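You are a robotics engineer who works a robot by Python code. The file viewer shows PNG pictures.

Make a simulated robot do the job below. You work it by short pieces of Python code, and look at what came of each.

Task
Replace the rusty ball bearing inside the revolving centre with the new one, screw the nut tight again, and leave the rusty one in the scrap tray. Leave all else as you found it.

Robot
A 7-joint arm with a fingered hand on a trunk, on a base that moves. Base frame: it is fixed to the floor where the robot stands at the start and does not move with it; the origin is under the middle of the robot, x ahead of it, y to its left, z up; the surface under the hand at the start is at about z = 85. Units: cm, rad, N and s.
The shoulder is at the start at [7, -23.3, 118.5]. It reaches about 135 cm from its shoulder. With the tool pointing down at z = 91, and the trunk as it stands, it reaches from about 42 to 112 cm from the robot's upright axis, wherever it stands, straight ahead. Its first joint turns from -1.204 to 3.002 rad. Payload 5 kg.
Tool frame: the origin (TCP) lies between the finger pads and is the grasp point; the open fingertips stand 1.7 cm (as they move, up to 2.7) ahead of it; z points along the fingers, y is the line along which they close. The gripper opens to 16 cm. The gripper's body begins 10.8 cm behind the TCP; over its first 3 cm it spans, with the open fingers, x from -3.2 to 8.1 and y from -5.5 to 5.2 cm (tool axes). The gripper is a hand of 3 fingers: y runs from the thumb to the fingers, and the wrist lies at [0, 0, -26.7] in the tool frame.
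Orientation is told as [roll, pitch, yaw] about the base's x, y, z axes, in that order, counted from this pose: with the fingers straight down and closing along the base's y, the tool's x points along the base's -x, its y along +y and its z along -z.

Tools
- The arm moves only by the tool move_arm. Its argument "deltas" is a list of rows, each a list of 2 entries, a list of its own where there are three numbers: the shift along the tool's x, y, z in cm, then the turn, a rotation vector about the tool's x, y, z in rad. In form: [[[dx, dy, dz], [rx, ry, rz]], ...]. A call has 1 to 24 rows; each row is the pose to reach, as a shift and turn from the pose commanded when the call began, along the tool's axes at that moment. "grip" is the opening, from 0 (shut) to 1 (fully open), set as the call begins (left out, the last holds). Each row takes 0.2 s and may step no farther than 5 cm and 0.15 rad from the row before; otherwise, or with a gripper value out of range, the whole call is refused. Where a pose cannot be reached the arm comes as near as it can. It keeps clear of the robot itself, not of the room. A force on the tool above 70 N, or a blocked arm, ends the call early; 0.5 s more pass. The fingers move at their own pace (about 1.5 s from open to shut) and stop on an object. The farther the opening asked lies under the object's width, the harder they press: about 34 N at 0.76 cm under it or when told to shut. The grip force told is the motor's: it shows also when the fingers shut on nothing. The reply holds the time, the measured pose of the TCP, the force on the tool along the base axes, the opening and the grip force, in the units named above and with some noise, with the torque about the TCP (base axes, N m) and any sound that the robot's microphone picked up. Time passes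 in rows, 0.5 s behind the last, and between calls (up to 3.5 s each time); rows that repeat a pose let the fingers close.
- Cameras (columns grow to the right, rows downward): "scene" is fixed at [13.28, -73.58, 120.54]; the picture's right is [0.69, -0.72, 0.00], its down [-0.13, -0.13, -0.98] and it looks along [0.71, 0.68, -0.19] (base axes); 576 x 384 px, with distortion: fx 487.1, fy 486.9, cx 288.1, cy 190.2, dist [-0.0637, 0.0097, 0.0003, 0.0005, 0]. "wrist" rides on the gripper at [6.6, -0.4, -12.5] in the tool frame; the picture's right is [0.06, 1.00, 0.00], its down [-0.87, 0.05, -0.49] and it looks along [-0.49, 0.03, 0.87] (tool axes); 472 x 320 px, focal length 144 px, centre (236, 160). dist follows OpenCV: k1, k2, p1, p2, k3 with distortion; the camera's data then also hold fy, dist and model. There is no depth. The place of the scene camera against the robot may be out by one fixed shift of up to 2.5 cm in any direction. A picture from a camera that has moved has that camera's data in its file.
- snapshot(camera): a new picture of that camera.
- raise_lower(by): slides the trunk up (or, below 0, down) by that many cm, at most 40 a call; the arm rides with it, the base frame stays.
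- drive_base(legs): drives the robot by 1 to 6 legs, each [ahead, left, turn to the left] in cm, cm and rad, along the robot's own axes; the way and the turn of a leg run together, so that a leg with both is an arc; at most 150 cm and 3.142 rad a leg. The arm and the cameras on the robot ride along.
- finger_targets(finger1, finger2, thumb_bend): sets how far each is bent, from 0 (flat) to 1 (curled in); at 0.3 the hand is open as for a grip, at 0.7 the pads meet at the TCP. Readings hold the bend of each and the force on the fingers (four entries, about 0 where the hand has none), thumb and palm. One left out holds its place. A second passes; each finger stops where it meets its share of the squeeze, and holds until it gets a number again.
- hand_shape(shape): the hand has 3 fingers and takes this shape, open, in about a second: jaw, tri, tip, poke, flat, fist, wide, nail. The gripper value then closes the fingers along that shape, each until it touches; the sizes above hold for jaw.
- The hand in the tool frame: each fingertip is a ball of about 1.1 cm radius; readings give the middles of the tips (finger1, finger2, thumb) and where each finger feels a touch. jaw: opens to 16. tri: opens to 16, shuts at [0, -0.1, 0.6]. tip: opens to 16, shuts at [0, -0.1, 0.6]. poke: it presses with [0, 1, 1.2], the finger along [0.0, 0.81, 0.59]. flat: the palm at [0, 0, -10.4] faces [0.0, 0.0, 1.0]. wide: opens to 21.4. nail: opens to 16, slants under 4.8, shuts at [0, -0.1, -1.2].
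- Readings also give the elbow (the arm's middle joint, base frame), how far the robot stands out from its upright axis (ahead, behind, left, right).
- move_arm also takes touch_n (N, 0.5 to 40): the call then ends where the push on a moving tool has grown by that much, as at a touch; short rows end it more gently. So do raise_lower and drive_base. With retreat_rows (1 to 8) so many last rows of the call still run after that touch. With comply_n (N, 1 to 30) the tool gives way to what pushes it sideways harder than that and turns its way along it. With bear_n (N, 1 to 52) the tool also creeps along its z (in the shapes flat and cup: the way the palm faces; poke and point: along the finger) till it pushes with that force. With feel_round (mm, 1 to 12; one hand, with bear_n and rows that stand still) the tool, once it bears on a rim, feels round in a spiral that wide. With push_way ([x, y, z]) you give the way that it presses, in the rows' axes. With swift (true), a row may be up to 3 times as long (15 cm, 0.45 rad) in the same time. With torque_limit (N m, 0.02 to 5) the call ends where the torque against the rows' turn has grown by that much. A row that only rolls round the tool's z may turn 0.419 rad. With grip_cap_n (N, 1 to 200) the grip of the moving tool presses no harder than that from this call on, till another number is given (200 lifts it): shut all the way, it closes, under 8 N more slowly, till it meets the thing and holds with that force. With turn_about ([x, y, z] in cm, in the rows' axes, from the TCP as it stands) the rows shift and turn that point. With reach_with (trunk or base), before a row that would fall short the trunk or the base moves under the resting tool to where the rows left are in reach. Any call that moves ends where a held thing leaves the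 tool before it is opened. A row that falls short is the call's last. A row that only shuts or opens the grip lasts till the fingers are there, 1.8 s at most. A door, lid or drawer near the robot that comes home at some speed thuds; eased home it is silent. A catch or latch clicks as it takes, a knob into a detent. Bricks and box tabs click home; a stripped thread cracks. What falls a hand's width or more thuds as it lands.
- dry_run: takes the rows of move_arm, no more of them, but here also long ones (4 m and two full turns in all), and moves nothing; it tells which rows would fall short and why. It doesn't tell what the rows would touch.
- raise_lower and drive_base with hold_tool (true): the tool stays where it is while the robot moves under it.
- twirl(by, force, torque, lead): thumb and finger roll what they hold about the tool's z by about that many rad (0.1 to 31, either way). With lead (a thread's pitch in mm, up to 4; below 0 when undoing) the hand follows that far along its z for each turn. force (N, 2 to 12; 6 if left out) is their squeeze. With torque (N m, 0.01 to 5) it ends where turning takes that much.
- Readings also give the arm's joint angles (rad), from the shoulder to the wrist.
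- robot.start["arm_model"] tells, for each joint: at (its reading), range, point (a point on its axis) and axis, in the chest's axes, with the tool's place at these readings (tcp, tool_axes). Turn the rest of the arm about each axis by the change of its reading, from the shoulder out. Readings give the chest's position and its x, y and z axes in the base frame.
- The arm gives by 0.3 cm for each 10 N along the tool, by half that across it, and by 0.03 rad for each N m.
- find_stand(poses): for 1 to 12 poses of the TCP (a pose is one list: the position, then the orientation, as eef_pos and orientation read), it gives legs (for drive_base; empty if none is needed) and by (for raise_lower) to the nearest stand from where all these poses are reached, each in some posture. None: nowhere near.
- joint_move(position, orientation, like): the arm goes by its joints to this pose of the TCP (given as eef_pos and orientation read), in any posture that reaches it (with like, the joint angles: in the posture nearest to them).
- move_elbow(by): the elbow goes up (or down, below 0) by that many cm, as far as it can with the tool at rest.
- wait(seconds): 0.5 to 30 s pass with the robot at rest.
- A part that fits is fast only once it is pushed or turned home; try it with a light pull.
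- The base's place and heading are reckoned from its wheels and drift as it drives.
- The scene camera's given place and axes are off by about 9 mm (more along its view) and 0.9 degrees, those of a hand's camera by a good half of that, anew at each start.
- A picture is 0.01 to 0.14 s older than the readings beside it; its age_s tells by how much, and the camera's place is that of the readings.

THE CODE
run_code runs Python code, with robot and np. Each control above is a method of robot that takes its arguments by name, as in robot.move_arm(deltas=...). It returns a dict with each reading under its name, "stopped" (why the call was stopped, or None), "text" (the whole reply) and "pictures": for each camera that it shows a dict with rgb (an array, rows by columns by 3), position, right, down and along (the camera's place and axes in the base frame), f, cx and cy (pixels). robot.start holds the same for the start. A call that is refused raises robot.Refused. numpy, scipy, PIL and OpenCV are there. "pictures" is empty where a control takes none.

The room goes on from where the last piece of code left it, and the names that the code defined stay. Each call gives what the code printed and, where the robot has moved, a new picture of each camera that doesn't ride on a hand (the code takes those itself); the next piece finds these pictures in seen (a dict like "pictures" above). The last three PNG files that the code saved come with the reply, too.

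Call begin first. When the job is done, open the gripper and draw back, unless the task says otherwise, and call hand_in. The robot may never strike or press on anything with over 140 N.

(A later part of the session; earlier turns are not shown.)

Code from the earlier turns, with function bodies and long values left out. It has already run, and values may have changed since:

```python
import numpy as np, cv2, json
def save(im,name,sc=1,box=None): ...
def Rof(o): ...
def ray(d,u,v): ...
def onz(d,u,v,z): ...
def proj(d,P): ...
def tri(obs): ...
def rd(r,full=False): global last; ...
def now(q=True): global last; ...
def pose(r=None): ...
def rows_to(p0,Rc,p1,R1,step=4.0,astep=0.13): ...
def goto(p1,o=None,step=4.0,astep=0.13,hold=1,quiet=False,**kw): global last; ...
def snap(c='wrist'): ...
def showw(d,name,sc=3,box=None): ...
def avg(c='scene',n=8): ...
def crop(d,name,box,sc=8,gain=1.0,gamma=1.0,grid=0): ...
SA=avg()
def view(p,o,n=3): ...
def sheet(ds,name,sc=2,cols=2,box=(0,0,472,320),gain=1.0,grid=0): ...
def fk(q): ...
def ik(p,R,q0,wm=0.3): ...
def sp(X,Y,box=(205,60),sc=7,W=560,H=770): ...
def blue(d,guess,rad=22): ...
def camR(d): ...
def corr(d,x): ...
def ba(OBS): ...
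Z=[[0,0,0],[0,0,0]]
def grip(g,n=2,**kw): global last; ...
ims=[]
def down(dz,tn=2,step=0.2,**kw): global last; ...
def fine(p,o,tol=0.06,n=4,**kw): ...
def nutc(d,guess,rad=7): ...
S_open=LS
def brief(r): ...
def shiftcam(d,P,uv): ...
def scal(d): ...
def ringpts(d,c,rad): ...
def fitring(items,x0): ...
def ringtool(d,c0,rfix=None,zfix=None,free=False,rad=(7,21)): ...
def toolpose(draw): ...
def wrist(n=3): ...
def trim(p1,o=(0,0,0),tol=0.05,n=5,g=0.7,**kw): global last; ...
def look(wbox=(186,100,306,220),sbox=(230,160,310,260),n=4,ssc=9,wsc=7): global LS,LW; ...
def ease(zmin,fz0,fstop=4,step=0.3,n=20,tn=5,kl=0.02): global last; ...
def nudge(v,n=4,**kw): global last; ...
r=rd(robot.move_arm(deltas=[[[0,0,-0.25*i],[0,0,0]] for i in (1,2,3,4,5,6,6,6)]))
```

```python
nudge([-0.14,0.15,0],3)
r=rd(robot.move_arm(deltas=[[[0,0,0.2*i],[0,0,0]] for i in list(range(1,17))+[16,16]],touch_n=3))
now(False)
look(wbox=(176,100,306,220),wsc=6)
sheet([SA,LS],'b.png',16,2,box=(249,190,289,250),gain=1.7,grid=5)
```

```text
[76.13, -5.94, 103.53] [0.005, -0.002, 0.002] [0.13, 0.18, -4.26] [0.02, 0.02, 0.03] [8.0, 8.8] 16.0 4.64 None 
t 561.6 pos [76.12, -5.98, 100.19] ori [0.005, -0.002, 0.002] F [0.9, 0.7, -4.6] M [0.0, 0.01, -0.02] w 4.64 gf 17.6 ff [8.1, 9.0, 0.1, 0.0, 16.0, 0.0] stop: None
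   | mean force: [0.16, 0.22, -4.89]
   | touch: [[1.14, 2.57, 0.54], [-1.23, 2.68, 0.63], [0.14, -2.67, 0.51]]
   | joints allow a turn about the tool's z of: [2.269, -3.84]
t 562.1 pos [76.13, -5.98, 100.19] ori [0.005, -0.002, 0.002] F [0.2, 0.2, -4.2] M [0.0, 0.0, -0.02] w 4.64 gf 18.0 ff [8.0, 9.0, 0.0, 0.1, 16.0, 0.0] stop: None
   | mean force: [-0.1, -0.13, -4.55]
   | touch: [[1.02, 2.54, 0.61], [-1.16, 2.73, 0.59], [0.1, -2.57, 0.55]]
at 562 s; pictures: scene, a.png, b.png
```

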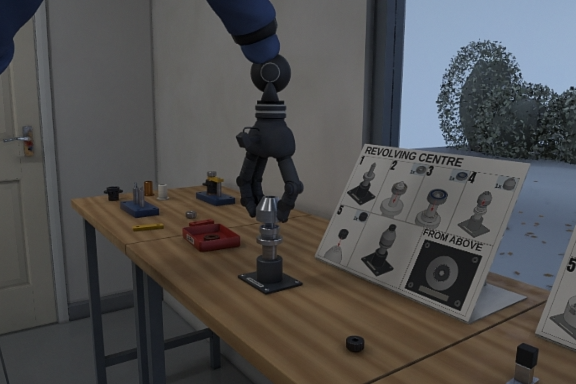

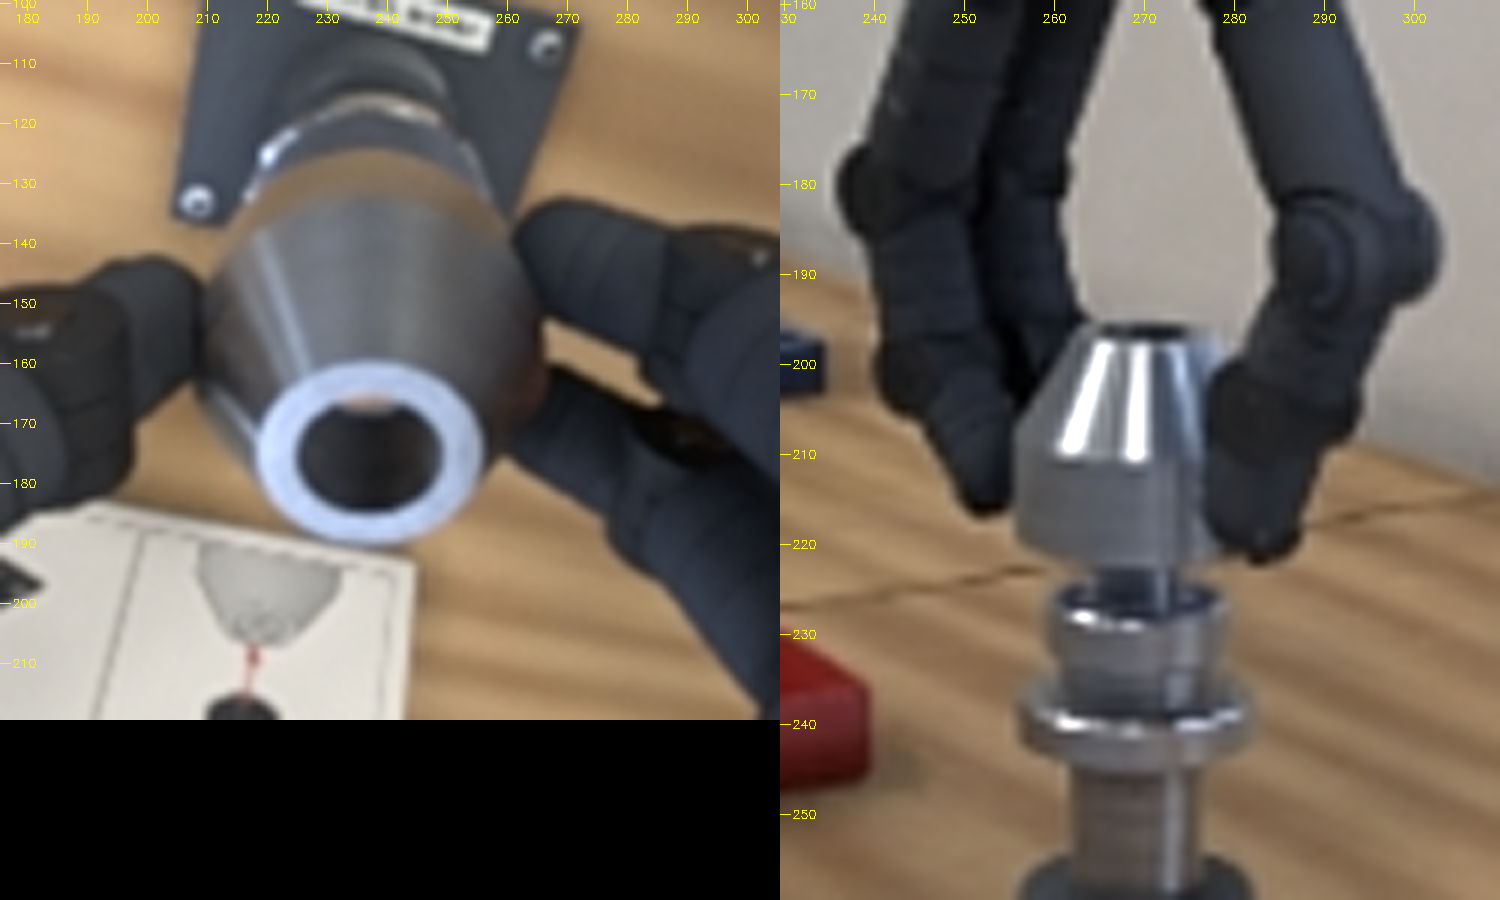

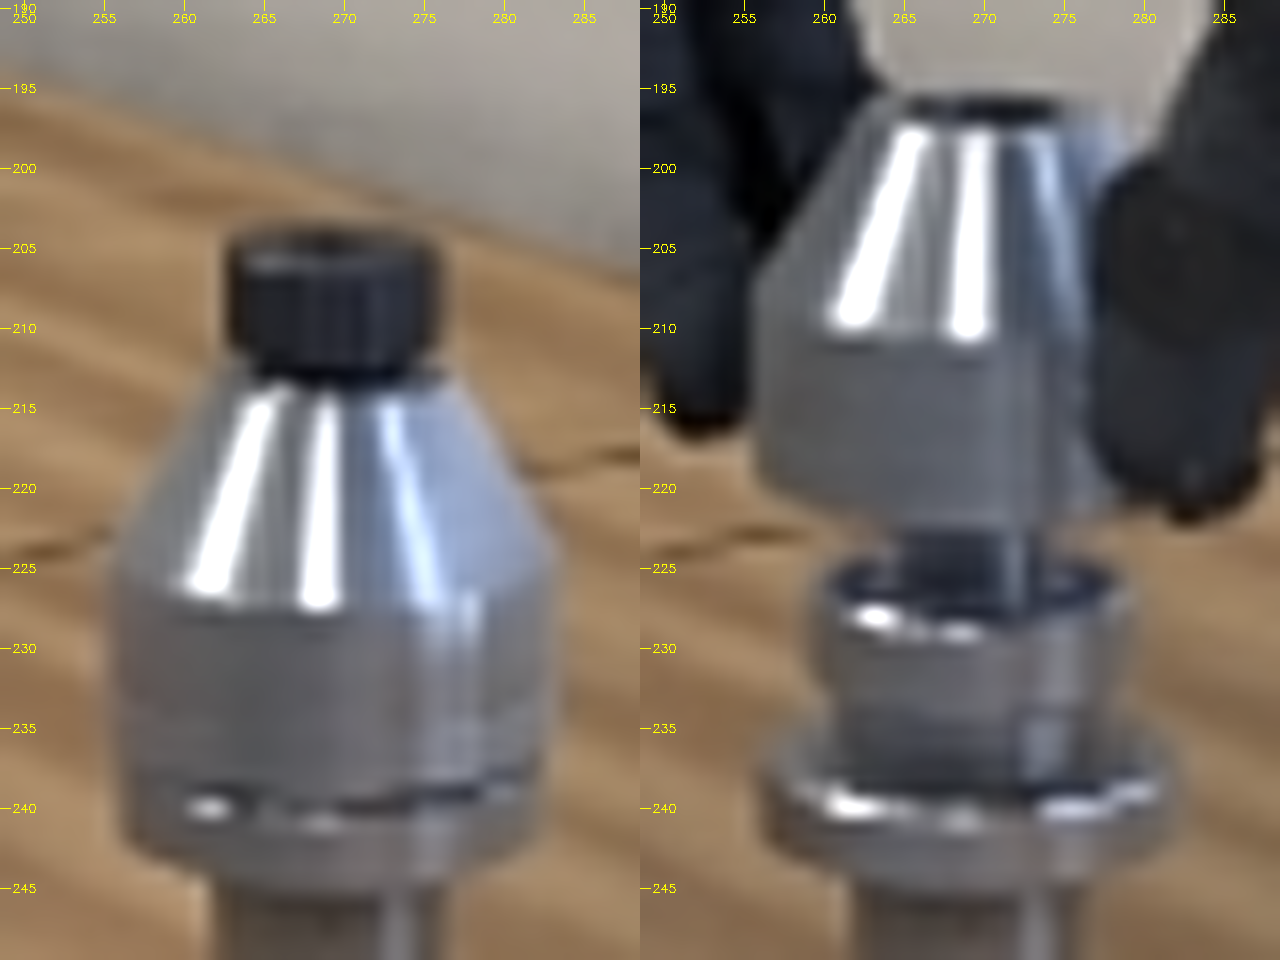

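```python
nudge([-0.04,0.08,0],3)
r=ease(96.3,-4.5,fstop=3.5,n=22,step=0.2,tn=6)
look(wbox=(176,100,306,220),wsc=6)
```

```text
[75.91, -6.02, 100.22] [0.005, -0.002, 0.002] [-0.37, -0.35, -4.75] [-0.02, 0.03, 0.03] [8.0, 9.1] 16.0 4.64 None 
[76.02, -5.94, 100.13] [0.005, -0.002, 0.002] [-0.03, -0.14, -4.09] [-0.03, -0.01, 0.0] [8.0, 9.0] 16.0 4.64 None 
[76.1, -6.02, 99.81] [0.005, -0.002, 0.002] [0.21, -0.16, -4.43] [0.02, 0.03, 0.02] [8.1, 9.1] 16.0 4.64 None 
[76.12, -5.83, 99.65] [0.005, -0.002, 0.002] [0.3, 0.48, -3.98] [-0.05, 0.02, 0.03] [8.2, 9.1] 16.0 4.64 None 
[76.0, -5.92, 99.5] [0.005, -0.002, 0.002] [0.16, 0.08, -4.43] [-0.04, 0.03, 0.0] [7.8, 10.2] 16.9 4.63 None 
[76.14, -5.88, 99.21] [0.005, -0.002, 0.002] [0.05, 0.11, -4.65] [0.0, 0.01, 0.03] [7.8, 10.4] 16.9 4.63 None 
[75.96, -5.83, 99.08] [0.005, -0.002, 0.002] [0.1, 0.6, -4.66] [-0.02, 0.0, -0.04] [7.9, 10.2] 16.7 4.63 None 
[75.98, -5.76, 98.84] [0.005, -0.002, 0.002] [-1.79, 0.04, -4.39] [0.0, 0.03, -0.03] [8.2, 10.1] 16.8 4.63 None 
[76.09, -5.78, 98.57] [0.005, -0.002, 0.002] [-0.03, -0.08, -4.18] [-0.01, 0.02, -0.04] [8.0, 9.6] 16.2 4.64 None 
[75.98, -5.85, 98.56] [0.005, -0.002, 0.002] [0.66, -0.24, -4.44] [0.01, -0.01, 0.02] [7.8, 9.6] 16.3 4.64 None 
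[75.94, -5.83, 98.29] [0.005, -0.002, 0.002] [0.64, -0.55, -4.36] [0.01, -0.02, -0.01] [7.9, 9.6] 16.3 4.64 None 
[76.0, -5.9, 98.04] [0.005, -0.002, 0.002] [0.15, -0.27, -4.2] [-0.03, 0.03, -0.01] [8.2, 9.4] 16.1 4.64 None 
[75.94, -5.91, 97.92] [0.005, -0.002, 0.002] [-0.01, 0.02, -4.45] [-0.01, 0.01, -0.01] [8.0, 9.5] 16.0 4.64 None 
[76.08, -5.79, 97.74] [0.005, -0.002, 0.002] [-0.2, 0.11, -4.58] [0.01, 0.0, 0.03] [8.2, 9.5] 16.1 4.64 None 
[75.96, -5.9, 97.49] [0.005, -0.002, 0.002] [0.05, -0.4, -4.4] [-0.02, 0.04, -0.01] [9.0, 9.4] 17.3 4.68 None 
[75.98, -5.86, 97.24] [0.005, -0.002, 0.002] [-0.34, -1.19, -3.96] [0.03, 0.0, 0.01] [9.0, 9.2] 17.6 4.68 None 
[76.0, -5.98, 97.09] [0.005, -0.002, 0.002] [-0.04, -0.78, -4.49] [0.01, 0.01, 0.01] [9.1, 9.6] 17.2 4.68 None 
[75.88, -5.86, 96.93] [0.005, -0.002, 0.002] [0.11, -0.76, -4.2] [0.03, 0.01, -0.02] [9.0, 9.5] 17.3 4.68 None 
[76.04, -6.06, 96.86] [0.005, -0.003, 0.002] [0.06, 0.22, -2.88] [0.0, 0.01, 0.0] [9.4, 10.0] 17.3 4.67 touch 
[76.04, -6.06, 96.82] [0.006, -0.004, 0.003] [-0.85, 0.85, 1.43] [0.08, 0.03, 0.02] [9.5, 10.5] 17.6 4.65 None
at 590 s; pictures: scene, a.png
```

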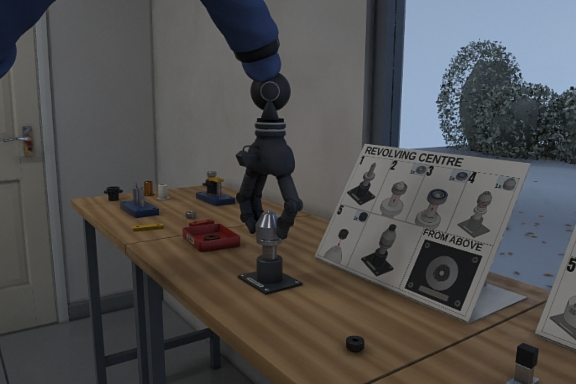

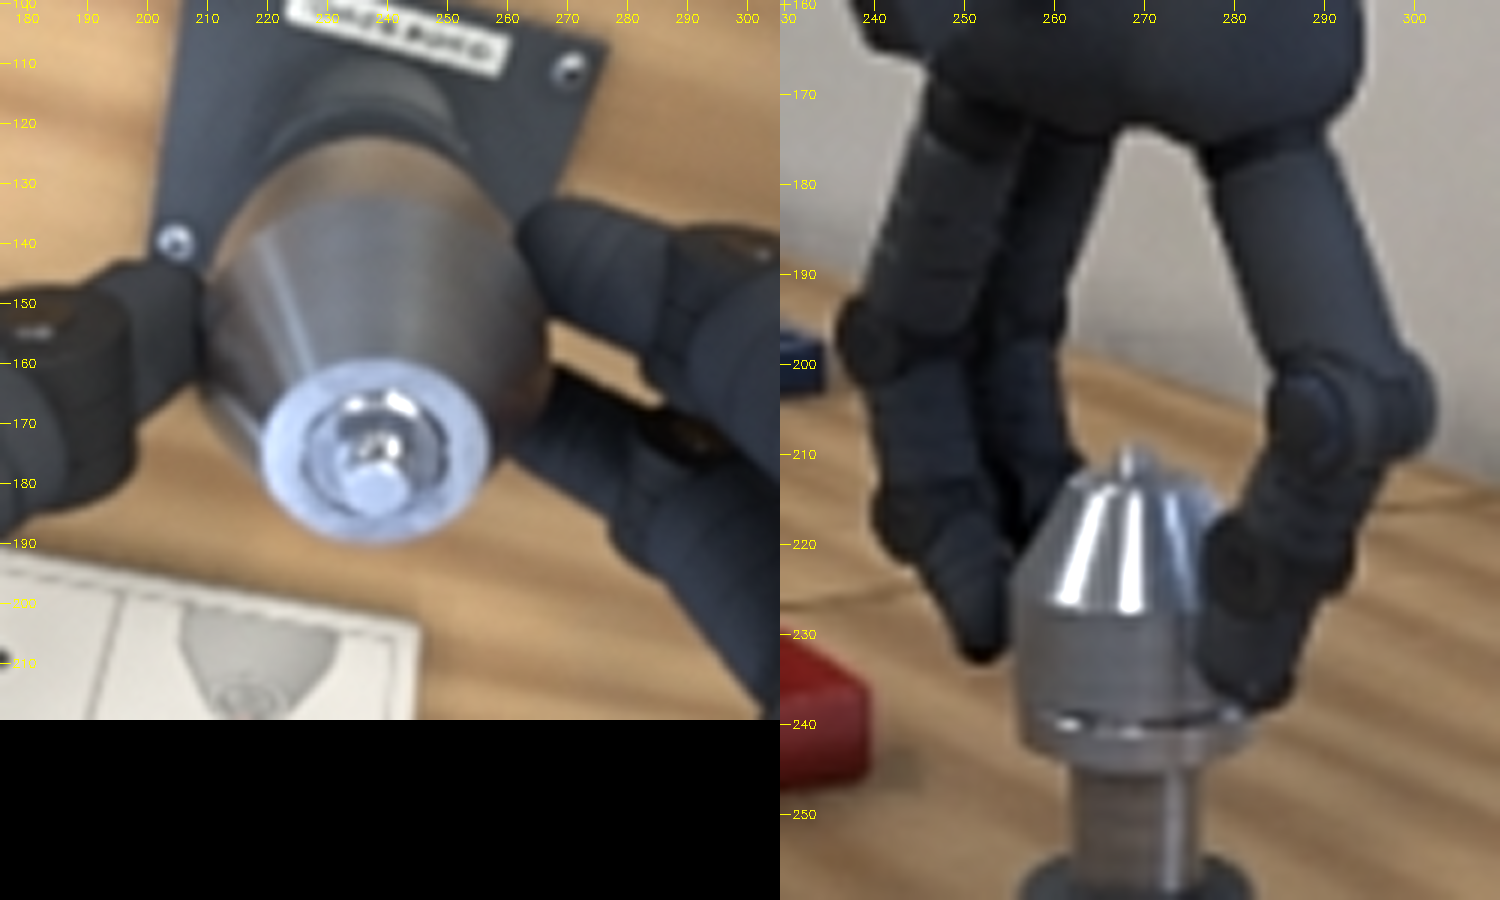

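```python
r=rd(grip(0.46,3)); now()
goto([76.05,-5.95,105],[0,0,0],step=1.2,quiet=True)
S_cone=avg('scene',4)
goto([66,-22,105],[0,0,0],quiet=True)
goto([66,-24,92],[0,0,0],quiet=True)
for sh,z0 in (('nail',87.2),('tip',87.8)):
    robot.hand_shape(shape=sh); grip(0.14,2); now()
    goto([66,-24,z0],[0,0,0],step=0.5,hold=2,quiet=True,touch_n=3)
    r=down(2.4,2,0.1)
    r=rd(robot.move_arm(deltas=[Z]*6,bear_n=3)); r=now()
    p,Rc=pose(); print(sh,[(p+Rc@t).round(2) for t in r['fingertips']],r['fingertips'])
    ims.append(avg('scene',4))
    goto([66,-24,92],[0,0,0],step=2,quiet=True)
sheet(ims[-2:],'a.png',10,2,box=(265,285,340,345),gain=2,grid=5)
sheet([SA,S_cone],'b.png',16,2,box=(249,200,289,250),gain=1.7,grid=5)
```

```text
t 592.2 pos [76.05, -6.1, 96.84] ori [0.006, -0.005, 0.001] F [-0.6, -0.6, -0.3] M [0.02, 0.01, 0.01] w 7.24 gf 0.1 ff [0.0, 0.0, 0.1, 0.1, 0.0, 0.0] stop: None
   | mean force: [-0.05, 0.08, -0.82]
   | joints allow a turn about the tool's z of: [2.269, -3.84]
t 611.5 pos [66.01, -24.05, 84.85] ori [0.001, -0.001, 0.002] F [-1.1, -0.3, 4.4] M [0.06, -0.04, 0.04] w 2.28 gf 0.0 ff [1.0, 2.1, 0.0, 0.0, 0.1, 0.1] stop: None
   | mean force: [-0.49, 0.59, 2.73]
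   | touch: [[1.47, 1.77, -0.16], [-1.52, 1.82, -0.09], -]
   | joints allow a turn about the tool's z of: [2.618, -3.491]
nail [array([ 64.44, -21.86,  85.99]), array([ 67.58, -21.83,  86.02]), array([ 65.97, -26.36,  86.13])] [[1.56, 2.2, -1.13], [-1.58, 2.23, -1.16], [0.04, -2.3, -1.27]]
t 624.7 pos [65.95, -23.97, 86.81] ori [-0.003, -0.001, 0.002] F [0.7, -0.1, 3.1] M [-0.03, -0.04, 0.01] w 2.31 gf 0.2 ff [0.1, 0.9, 0.0, 0.0, 1.6, 0.0] stop: None
   | mean force: [-0.15, 0.06, 2.77]
   | touch: [-, [-1.53, 2.0, 1.88], [0.0, -2.63, 1.86]]
   | joints allow a turn about the tool's z of: [2.618, -3.491]
tip [array([ 64.42, -21.76,  86.15]), array([ 67.41, -21.76,  86.14]), array([ 66.01, -26.25,  86.29])] [[1.53, 2.22, 0.64], [-1.46, 2.22, 0.65], [-0.05, -2.27, 0.52]]
at 626 s; pictures: scene, a.png, b.png
```

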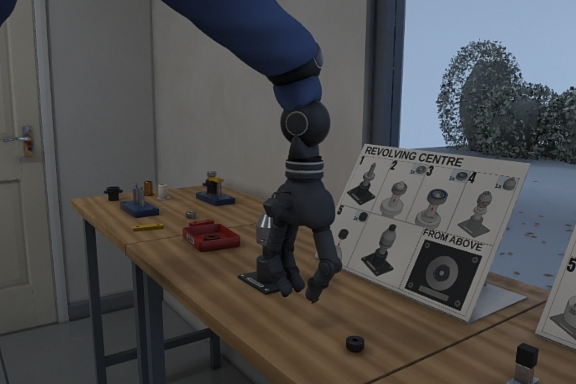

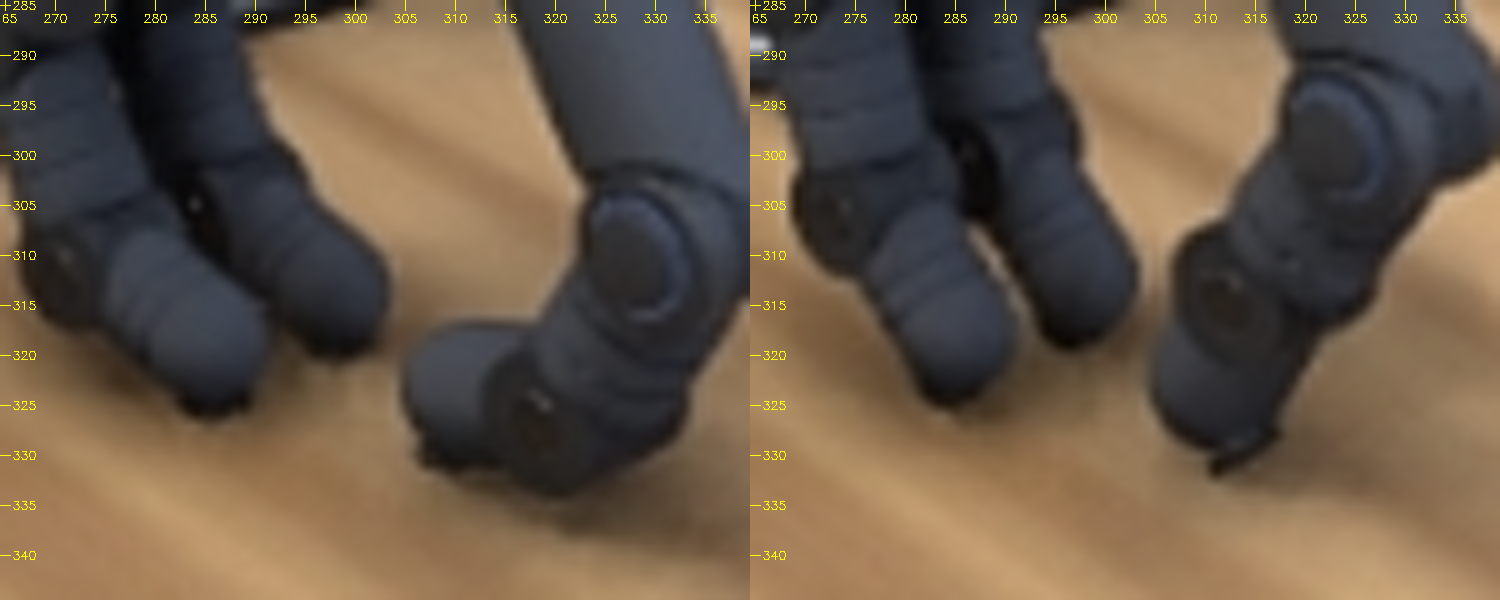

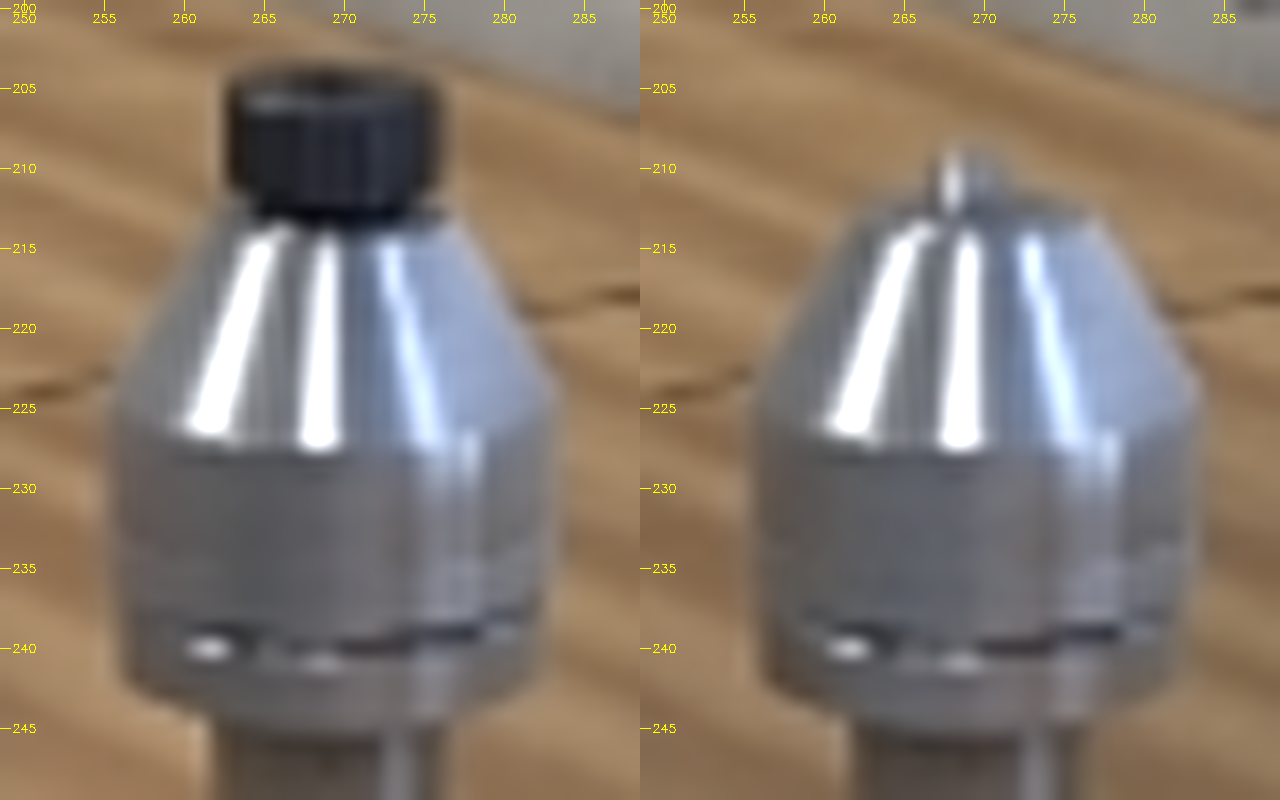

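```python
robot.hand_shape(shape='nail'); grip(0.22,2); now()
goto([66.2,-35.1,91],[0,0,0],step=3,hold=2,quiet=True)
goto([66.2,-35.1,87],[0,0,0],step=1,hold=2,quiet=True)
trim([66.2,-35.1,86.8],n=3)
look(sbox=(315,300,395,370))
c=nutc(LW,proj(LW,[66.2,-34.95,86.4]),8); P=onz(LW,*c,86.4); print(c,P,LW['pose'][1].T@(P-LW['pose'][0]))
```

```text
t 638.4 pos [66.26, -35.12, 86.8] ori [0.0, 0.001, -0.006] F [0.9, 0.1, 0.2] M [-0.02, 0.0, -0.01] w 3.56 gf 0.1 ff [0.1, 0.1, 0.0, 0.0, 0.0, 0.1] stop: None
   | mean force: [0.23, -0.07, -0.08]
[236.69046008 156.07789409] [ 66.45212691 -34.95606022  86.4       ] [-0.20797149  0.11879991  0.5520647 ]
at 638 s; pictures: scene, a.png
```

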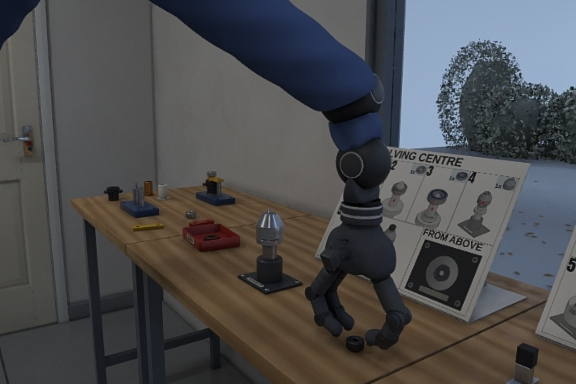

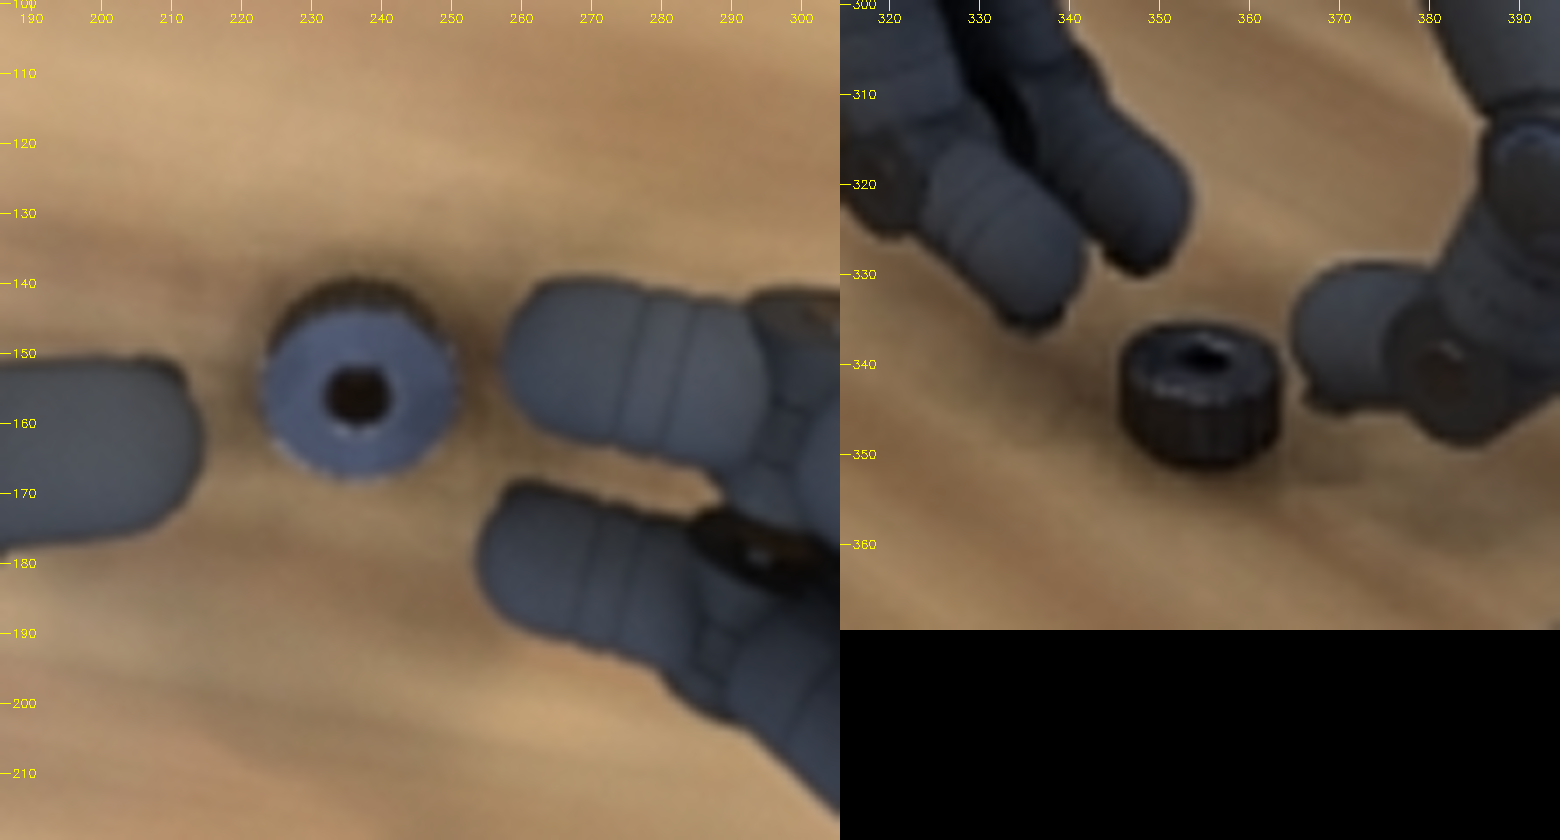

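```python
nudge([0.1,-0.08,0],2)
r=rd(down(2.3,2,0.1))
r=rd(robot.move_arm(deltas=[Z]*6,bear_n=3))
r=rd(robot.move_arm(deltas=[Z]*10,grip=0,grip_cap_n=6,bear_n=3))
r=rd(robot.wait(seconds=0.5)); print(r['fingertips'])
W_n0=wrist()
r=rd(robot.move_arm(deltas=[[[0,0,-0.2*i],[0,0,0]] for i in (1,2,3,4,5,6,6,6)]))
W_n1=wrist()
r=rd(robot.wait(seconds=10)); print(r['fingertips'])
look(sbox=(315,300,395,370))
print([nutc(d,(237,163),9) for d in (W_n0,W_n1,LW)])
```

```text
[66.43, -35.2, 86.74] [0.0, 0.001, -0.006] [-0.8, -0.2, -0.3] [0.03, 0.02, -0.02] [0.0, 0.1] 0.0 3.56 None 
t 643.7 pos [66.3, -35.26, 84.87] ori [0.0, 0.001, -0.006] F [-0.6, 0.1, 0.5] M [0.0, 0.0, 0.0] w 3.56 gf 0.1 ff [0.0, 0.1, 0.0, 0.0, 0.3, 0.0] stop: stopped in row 22: the force on the tool changed by as much as was asked; the commanded pose now lies on the row's line, as far along as the tool got
   | joints allow a turn about the tool's z of: [2.967, -3.665]
   | stopped in row 22: the force on the tool changed by as much as was asked; the commanded pose now lies on the row's line, as far along as the tool got
t 645.1 pos [66.3, -35.26, 84.84] ori [0.0, 0.001, -0.006] F [-0.6, -0.1, 2.8] M [0.02, -0.06, 0.0] w 3.58 gf 0.0 ff [0.2, 1.7, 0.0, 0.1, 0.8, 0.0] stop: None
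   | mean force: [-0.64, 0.5, 2.8]
   | touch: [-, [-1.41, 2.2, -0.1], [-0.01, -2.87, -0.13]]
   | joints allow a turn about the tool's z of: [2.967, -3.665]
t 647.3 pos [66.45, -35.18, 84.84] ori [0.002, 0.003, -0.006] F [-0.8, 0.6, 3.0] M [0.02, 0.05, 0.0] w 1.86 gf 5.7 ff [3.9, 2.2, 0.0, 0.0, 5.1, 0.0] stop: None
   | mean force: [-0.11, 0.11, 2.47]
   | touch: [[1.22, 1.56, -0.79], [-1.07, 1.09, -1.02], [0.03, -1.45, -1.29]]
   | joints allow a turn about the tool's z of: [2.967, -3.665]
t 647.8 pos [66.45, -35.18, 84.84] ori [0.002, 0.003, -0.006] F [-1.4, -0.6, 3.0] M [0.05, -0.01, 0.03] w 1.86 gf 5.9 ff [3.9, 2.2, 0.1, 0.0, 5.1, 0.0] stop: None
   | mean force: [-0.25, 0.78, 1.97]
   | touch: [[1.18, 1.45, -0.91], [-1.08, 1.16, -0.91], [0.01, -1.41, -1.28]]
[[1.51, 1.82, -1.25], [-1.49, 1.7, -1.21], [-0.01, -2.26, -1.4]]
t 649.5 pos [66.32, -35.07, 85.85] ori [0.0, 0.001, -0.006] F [1.1, -0.6, -0.5] M [0.01, -0.01, 0.02] w 1.83 gf 5.9 ff [2.4, 1.9, 0.1, 0.0, 4.4, 0.1] stop: None
   | mean force: [0.01, 0.08, -0.42]
   | touch: [[0.97, 1.26, -1.19], [-1.02, 0.98, -1.21], [0.09, -1.26, -1.43]]
   | joints allow a turn about the tool's z of: [2.967, -3.665]
t 659.5 pos [66.32, -35.07, 85.84] ori [0.0, 0.001, -0.006] F [0.0, 0.5, -0.8] M [0.0, 0.0, -0.02] w 1.82 gf 6.4 ff [3.0, 1.9, 0.0, 0.0, 4.8, 0.1] stop: None
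   | mean force: [-0.01, 0.0, -0.53]
   | touch: [[1.03, 1.22, -1.24], [-1.02, 1.01, -1.23], [-0.07, -1.28, -1.4]]
[[1.52, 1.87, -1.11], [-1.49, 1.7, -1.21], [-0.01, -2.26, -1.4]]
[array([236.89518735, 165.8071742 ]), array([236.9494779 , 165.65049076]), array([236.80094443, 165.80306618])]
at 660 s; pictures: scene, a.png
```

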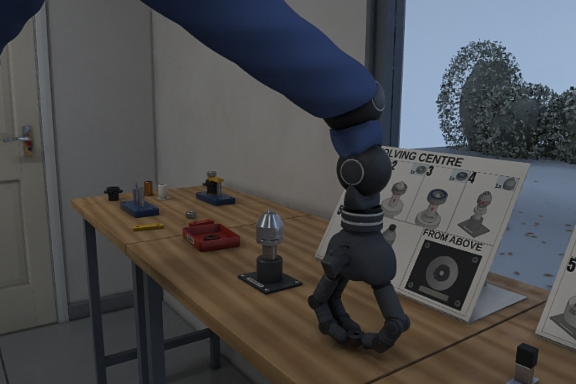

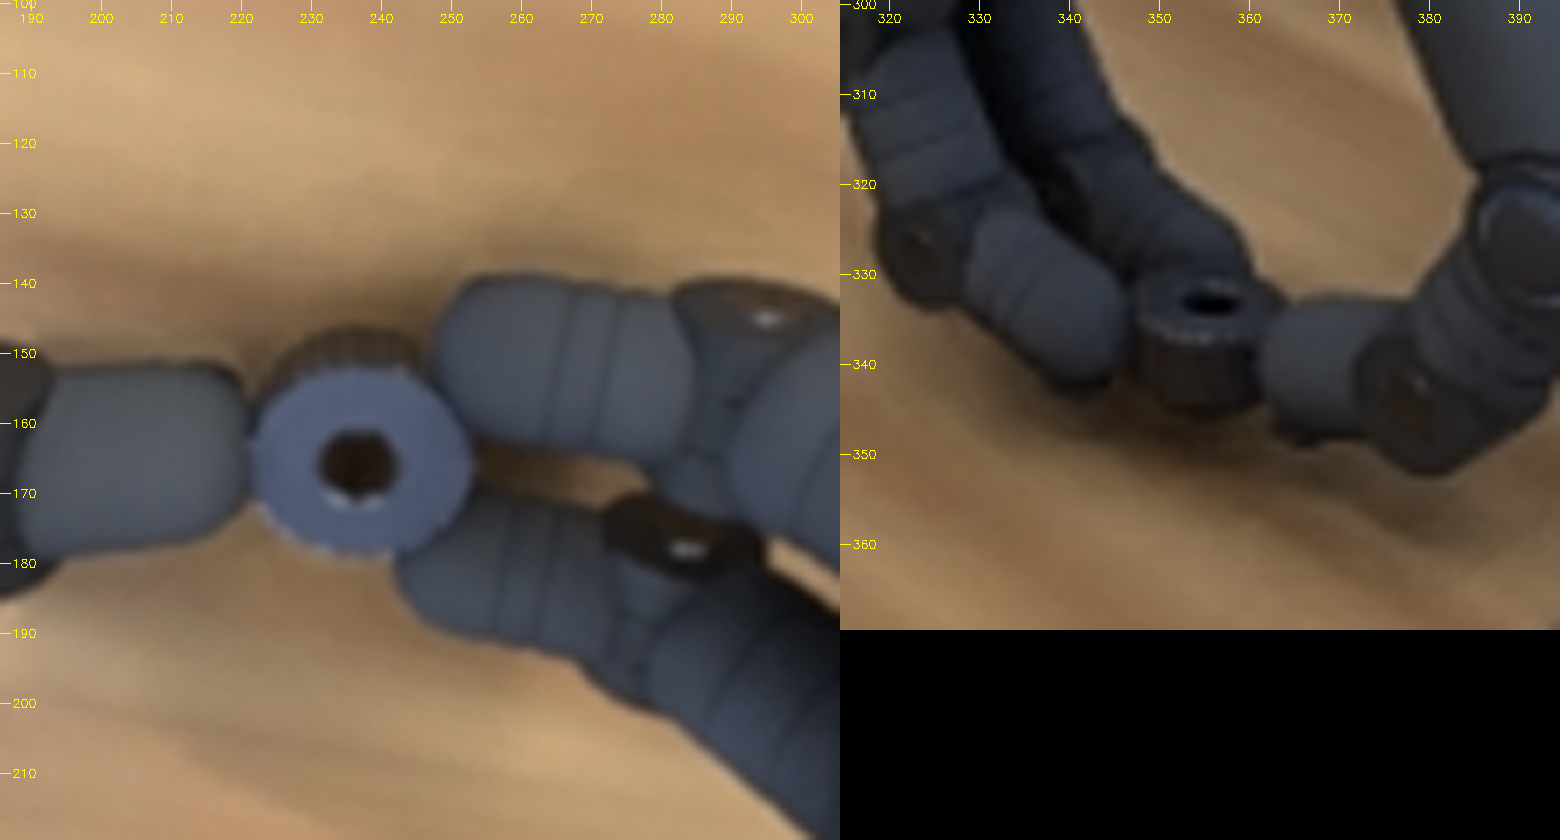

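```python
def intool(d,uv,z):
    p,Rc=d['pose']; a,b=ray(d,*uv); a=Rc.T@(a-p); b=Rc.T@b; return a+b*(z-a[2])/b[2]
NT=intool(LW,(236.85,165.8),-1.55); print(NT)
goto([66.3,-33,95],[0,0,0],step=2,quiet=True)
goto([68,-25,104],[0,0,0],step=2.5,quiet=True)
tgt=np.array([76.12+NT[0],-5.83-NT[1],0])
goto(tgt+[0,0,104],[0,0,0],step=2.5,hold=2,quiet=True)
goto(tgt+[0,0,101.6],[0,0,0],step=0.6,hold=2,quiet=True,touch_n=2)
trim(tgt+[0,0,101.3],n=3)
look(); print(nutc(LW,(237,165),9))
sheet([SA,LS],'b.png',16,2,box=(249,185,289,230),gain=2.2,grid=5)
```

```text
[-0.06881269  0.1129053  -1.55      ]
t 672.5 pos [76.07, -5.94, 101.39] ori [0.003, 0.002, 0.001] F [-0.6, 0.5, -0.9] M [-0.05, -0.01, -0.01] w 1.81 gf 5.8 ff [2.7, 2.8, 0.1, 0.0, 5.0, 0.1] stop: None
   | mean force: [0.28, 0.02, -0.44]
   | touch: [[0.98, 1.27, -1.18], [-1.07, 1.0, -1.19], [-0.06, -1.19, -1.4]]
[238.15200257 166.34454598]
at 673 s; pictures: scene, a.png, b.png
```

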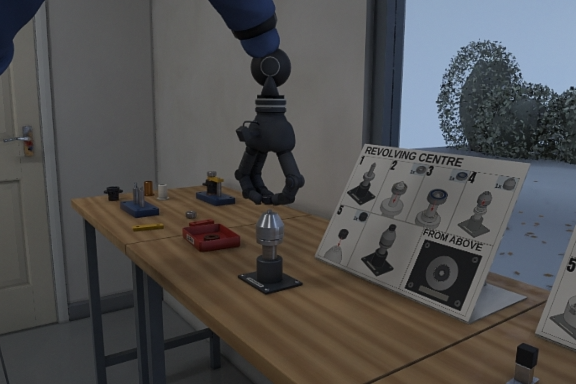

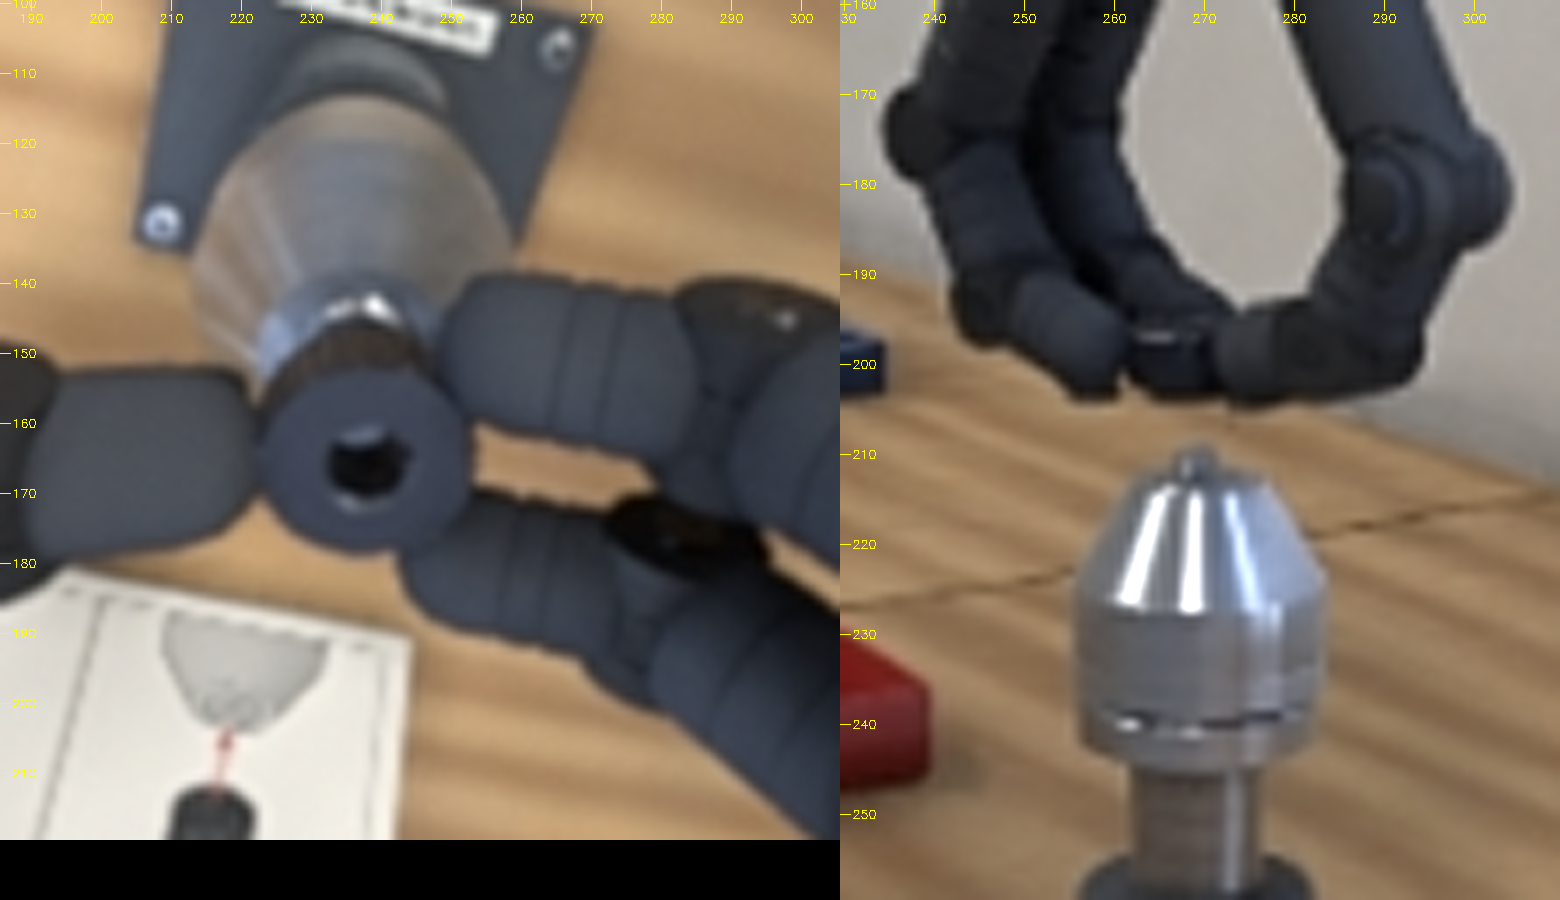

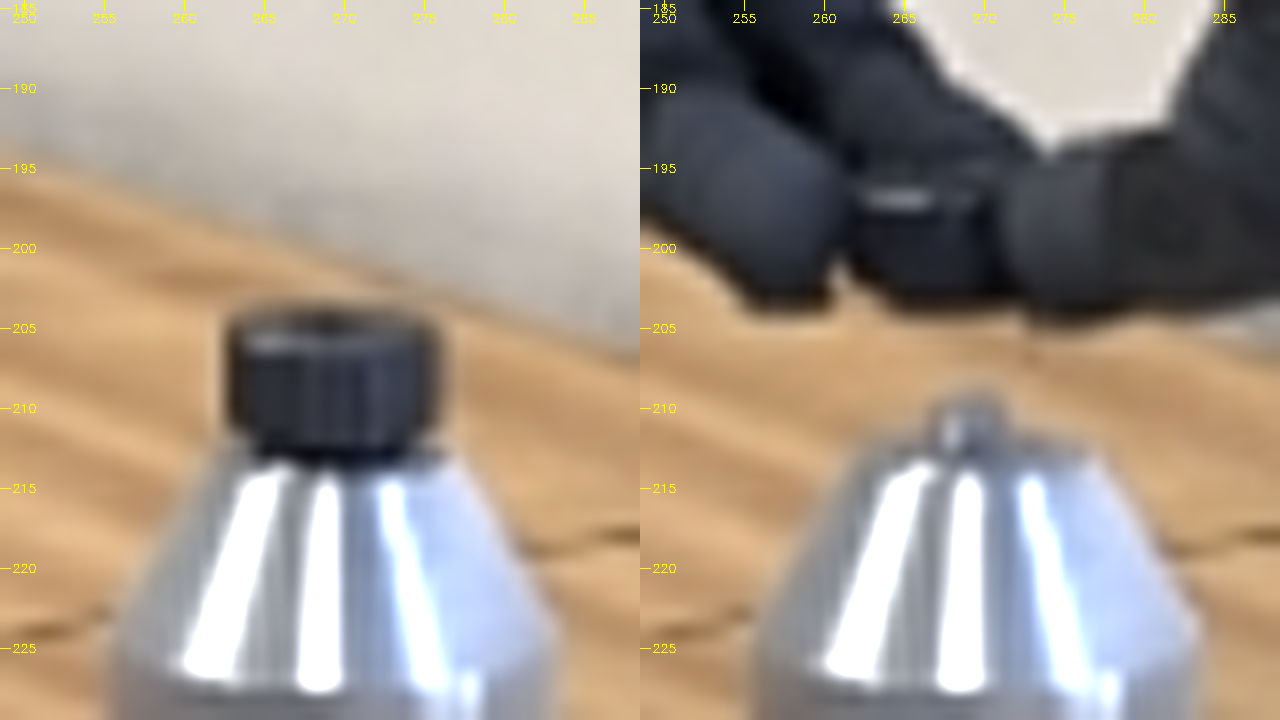

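```python
nudge([0.19,-0.16,-0.7],4,touch_n=2); now(False)
look(n=8); print(nutc(LW,(237,165),9))
sheet([SA,LS],'b.png',16,2,box=(249,185,289,230),gain=2.2,grid=5)
sheet([LW],'c.png',14,1,box=(205,105,270,185),gain=2.0,grid=5)
```

```text
[76.18, -6.15, 100.63] [0.003, 0.002, 0.001] [-0.06, 0.25, -0.66] [0.01, -0.02, -0.02] [2.7, 1.9] 3.8 1.76 None 
t 674.1 pos [76.18, -6.15, 100.63] ori [0.003, 0.002, 0.001] F [-0.3, 0.3, -0.5] M [0.01, 0.01, 0.0] w 1.75 gf 5.5 ff [2.7, 1.8, 0.0, 0.1, 3.9, 0.1] stop: None
   | mean force: [0.03, -0.1, -0.74]
   | touch: [[0.97, 1.24, -1.18], [-0.99, 0.99, -1.18], [-0.09, -1.35, -1.3]]
[236.89349846 166.19528313]
at 674 s; pictures: scene, a.png, b.png, c.png
```

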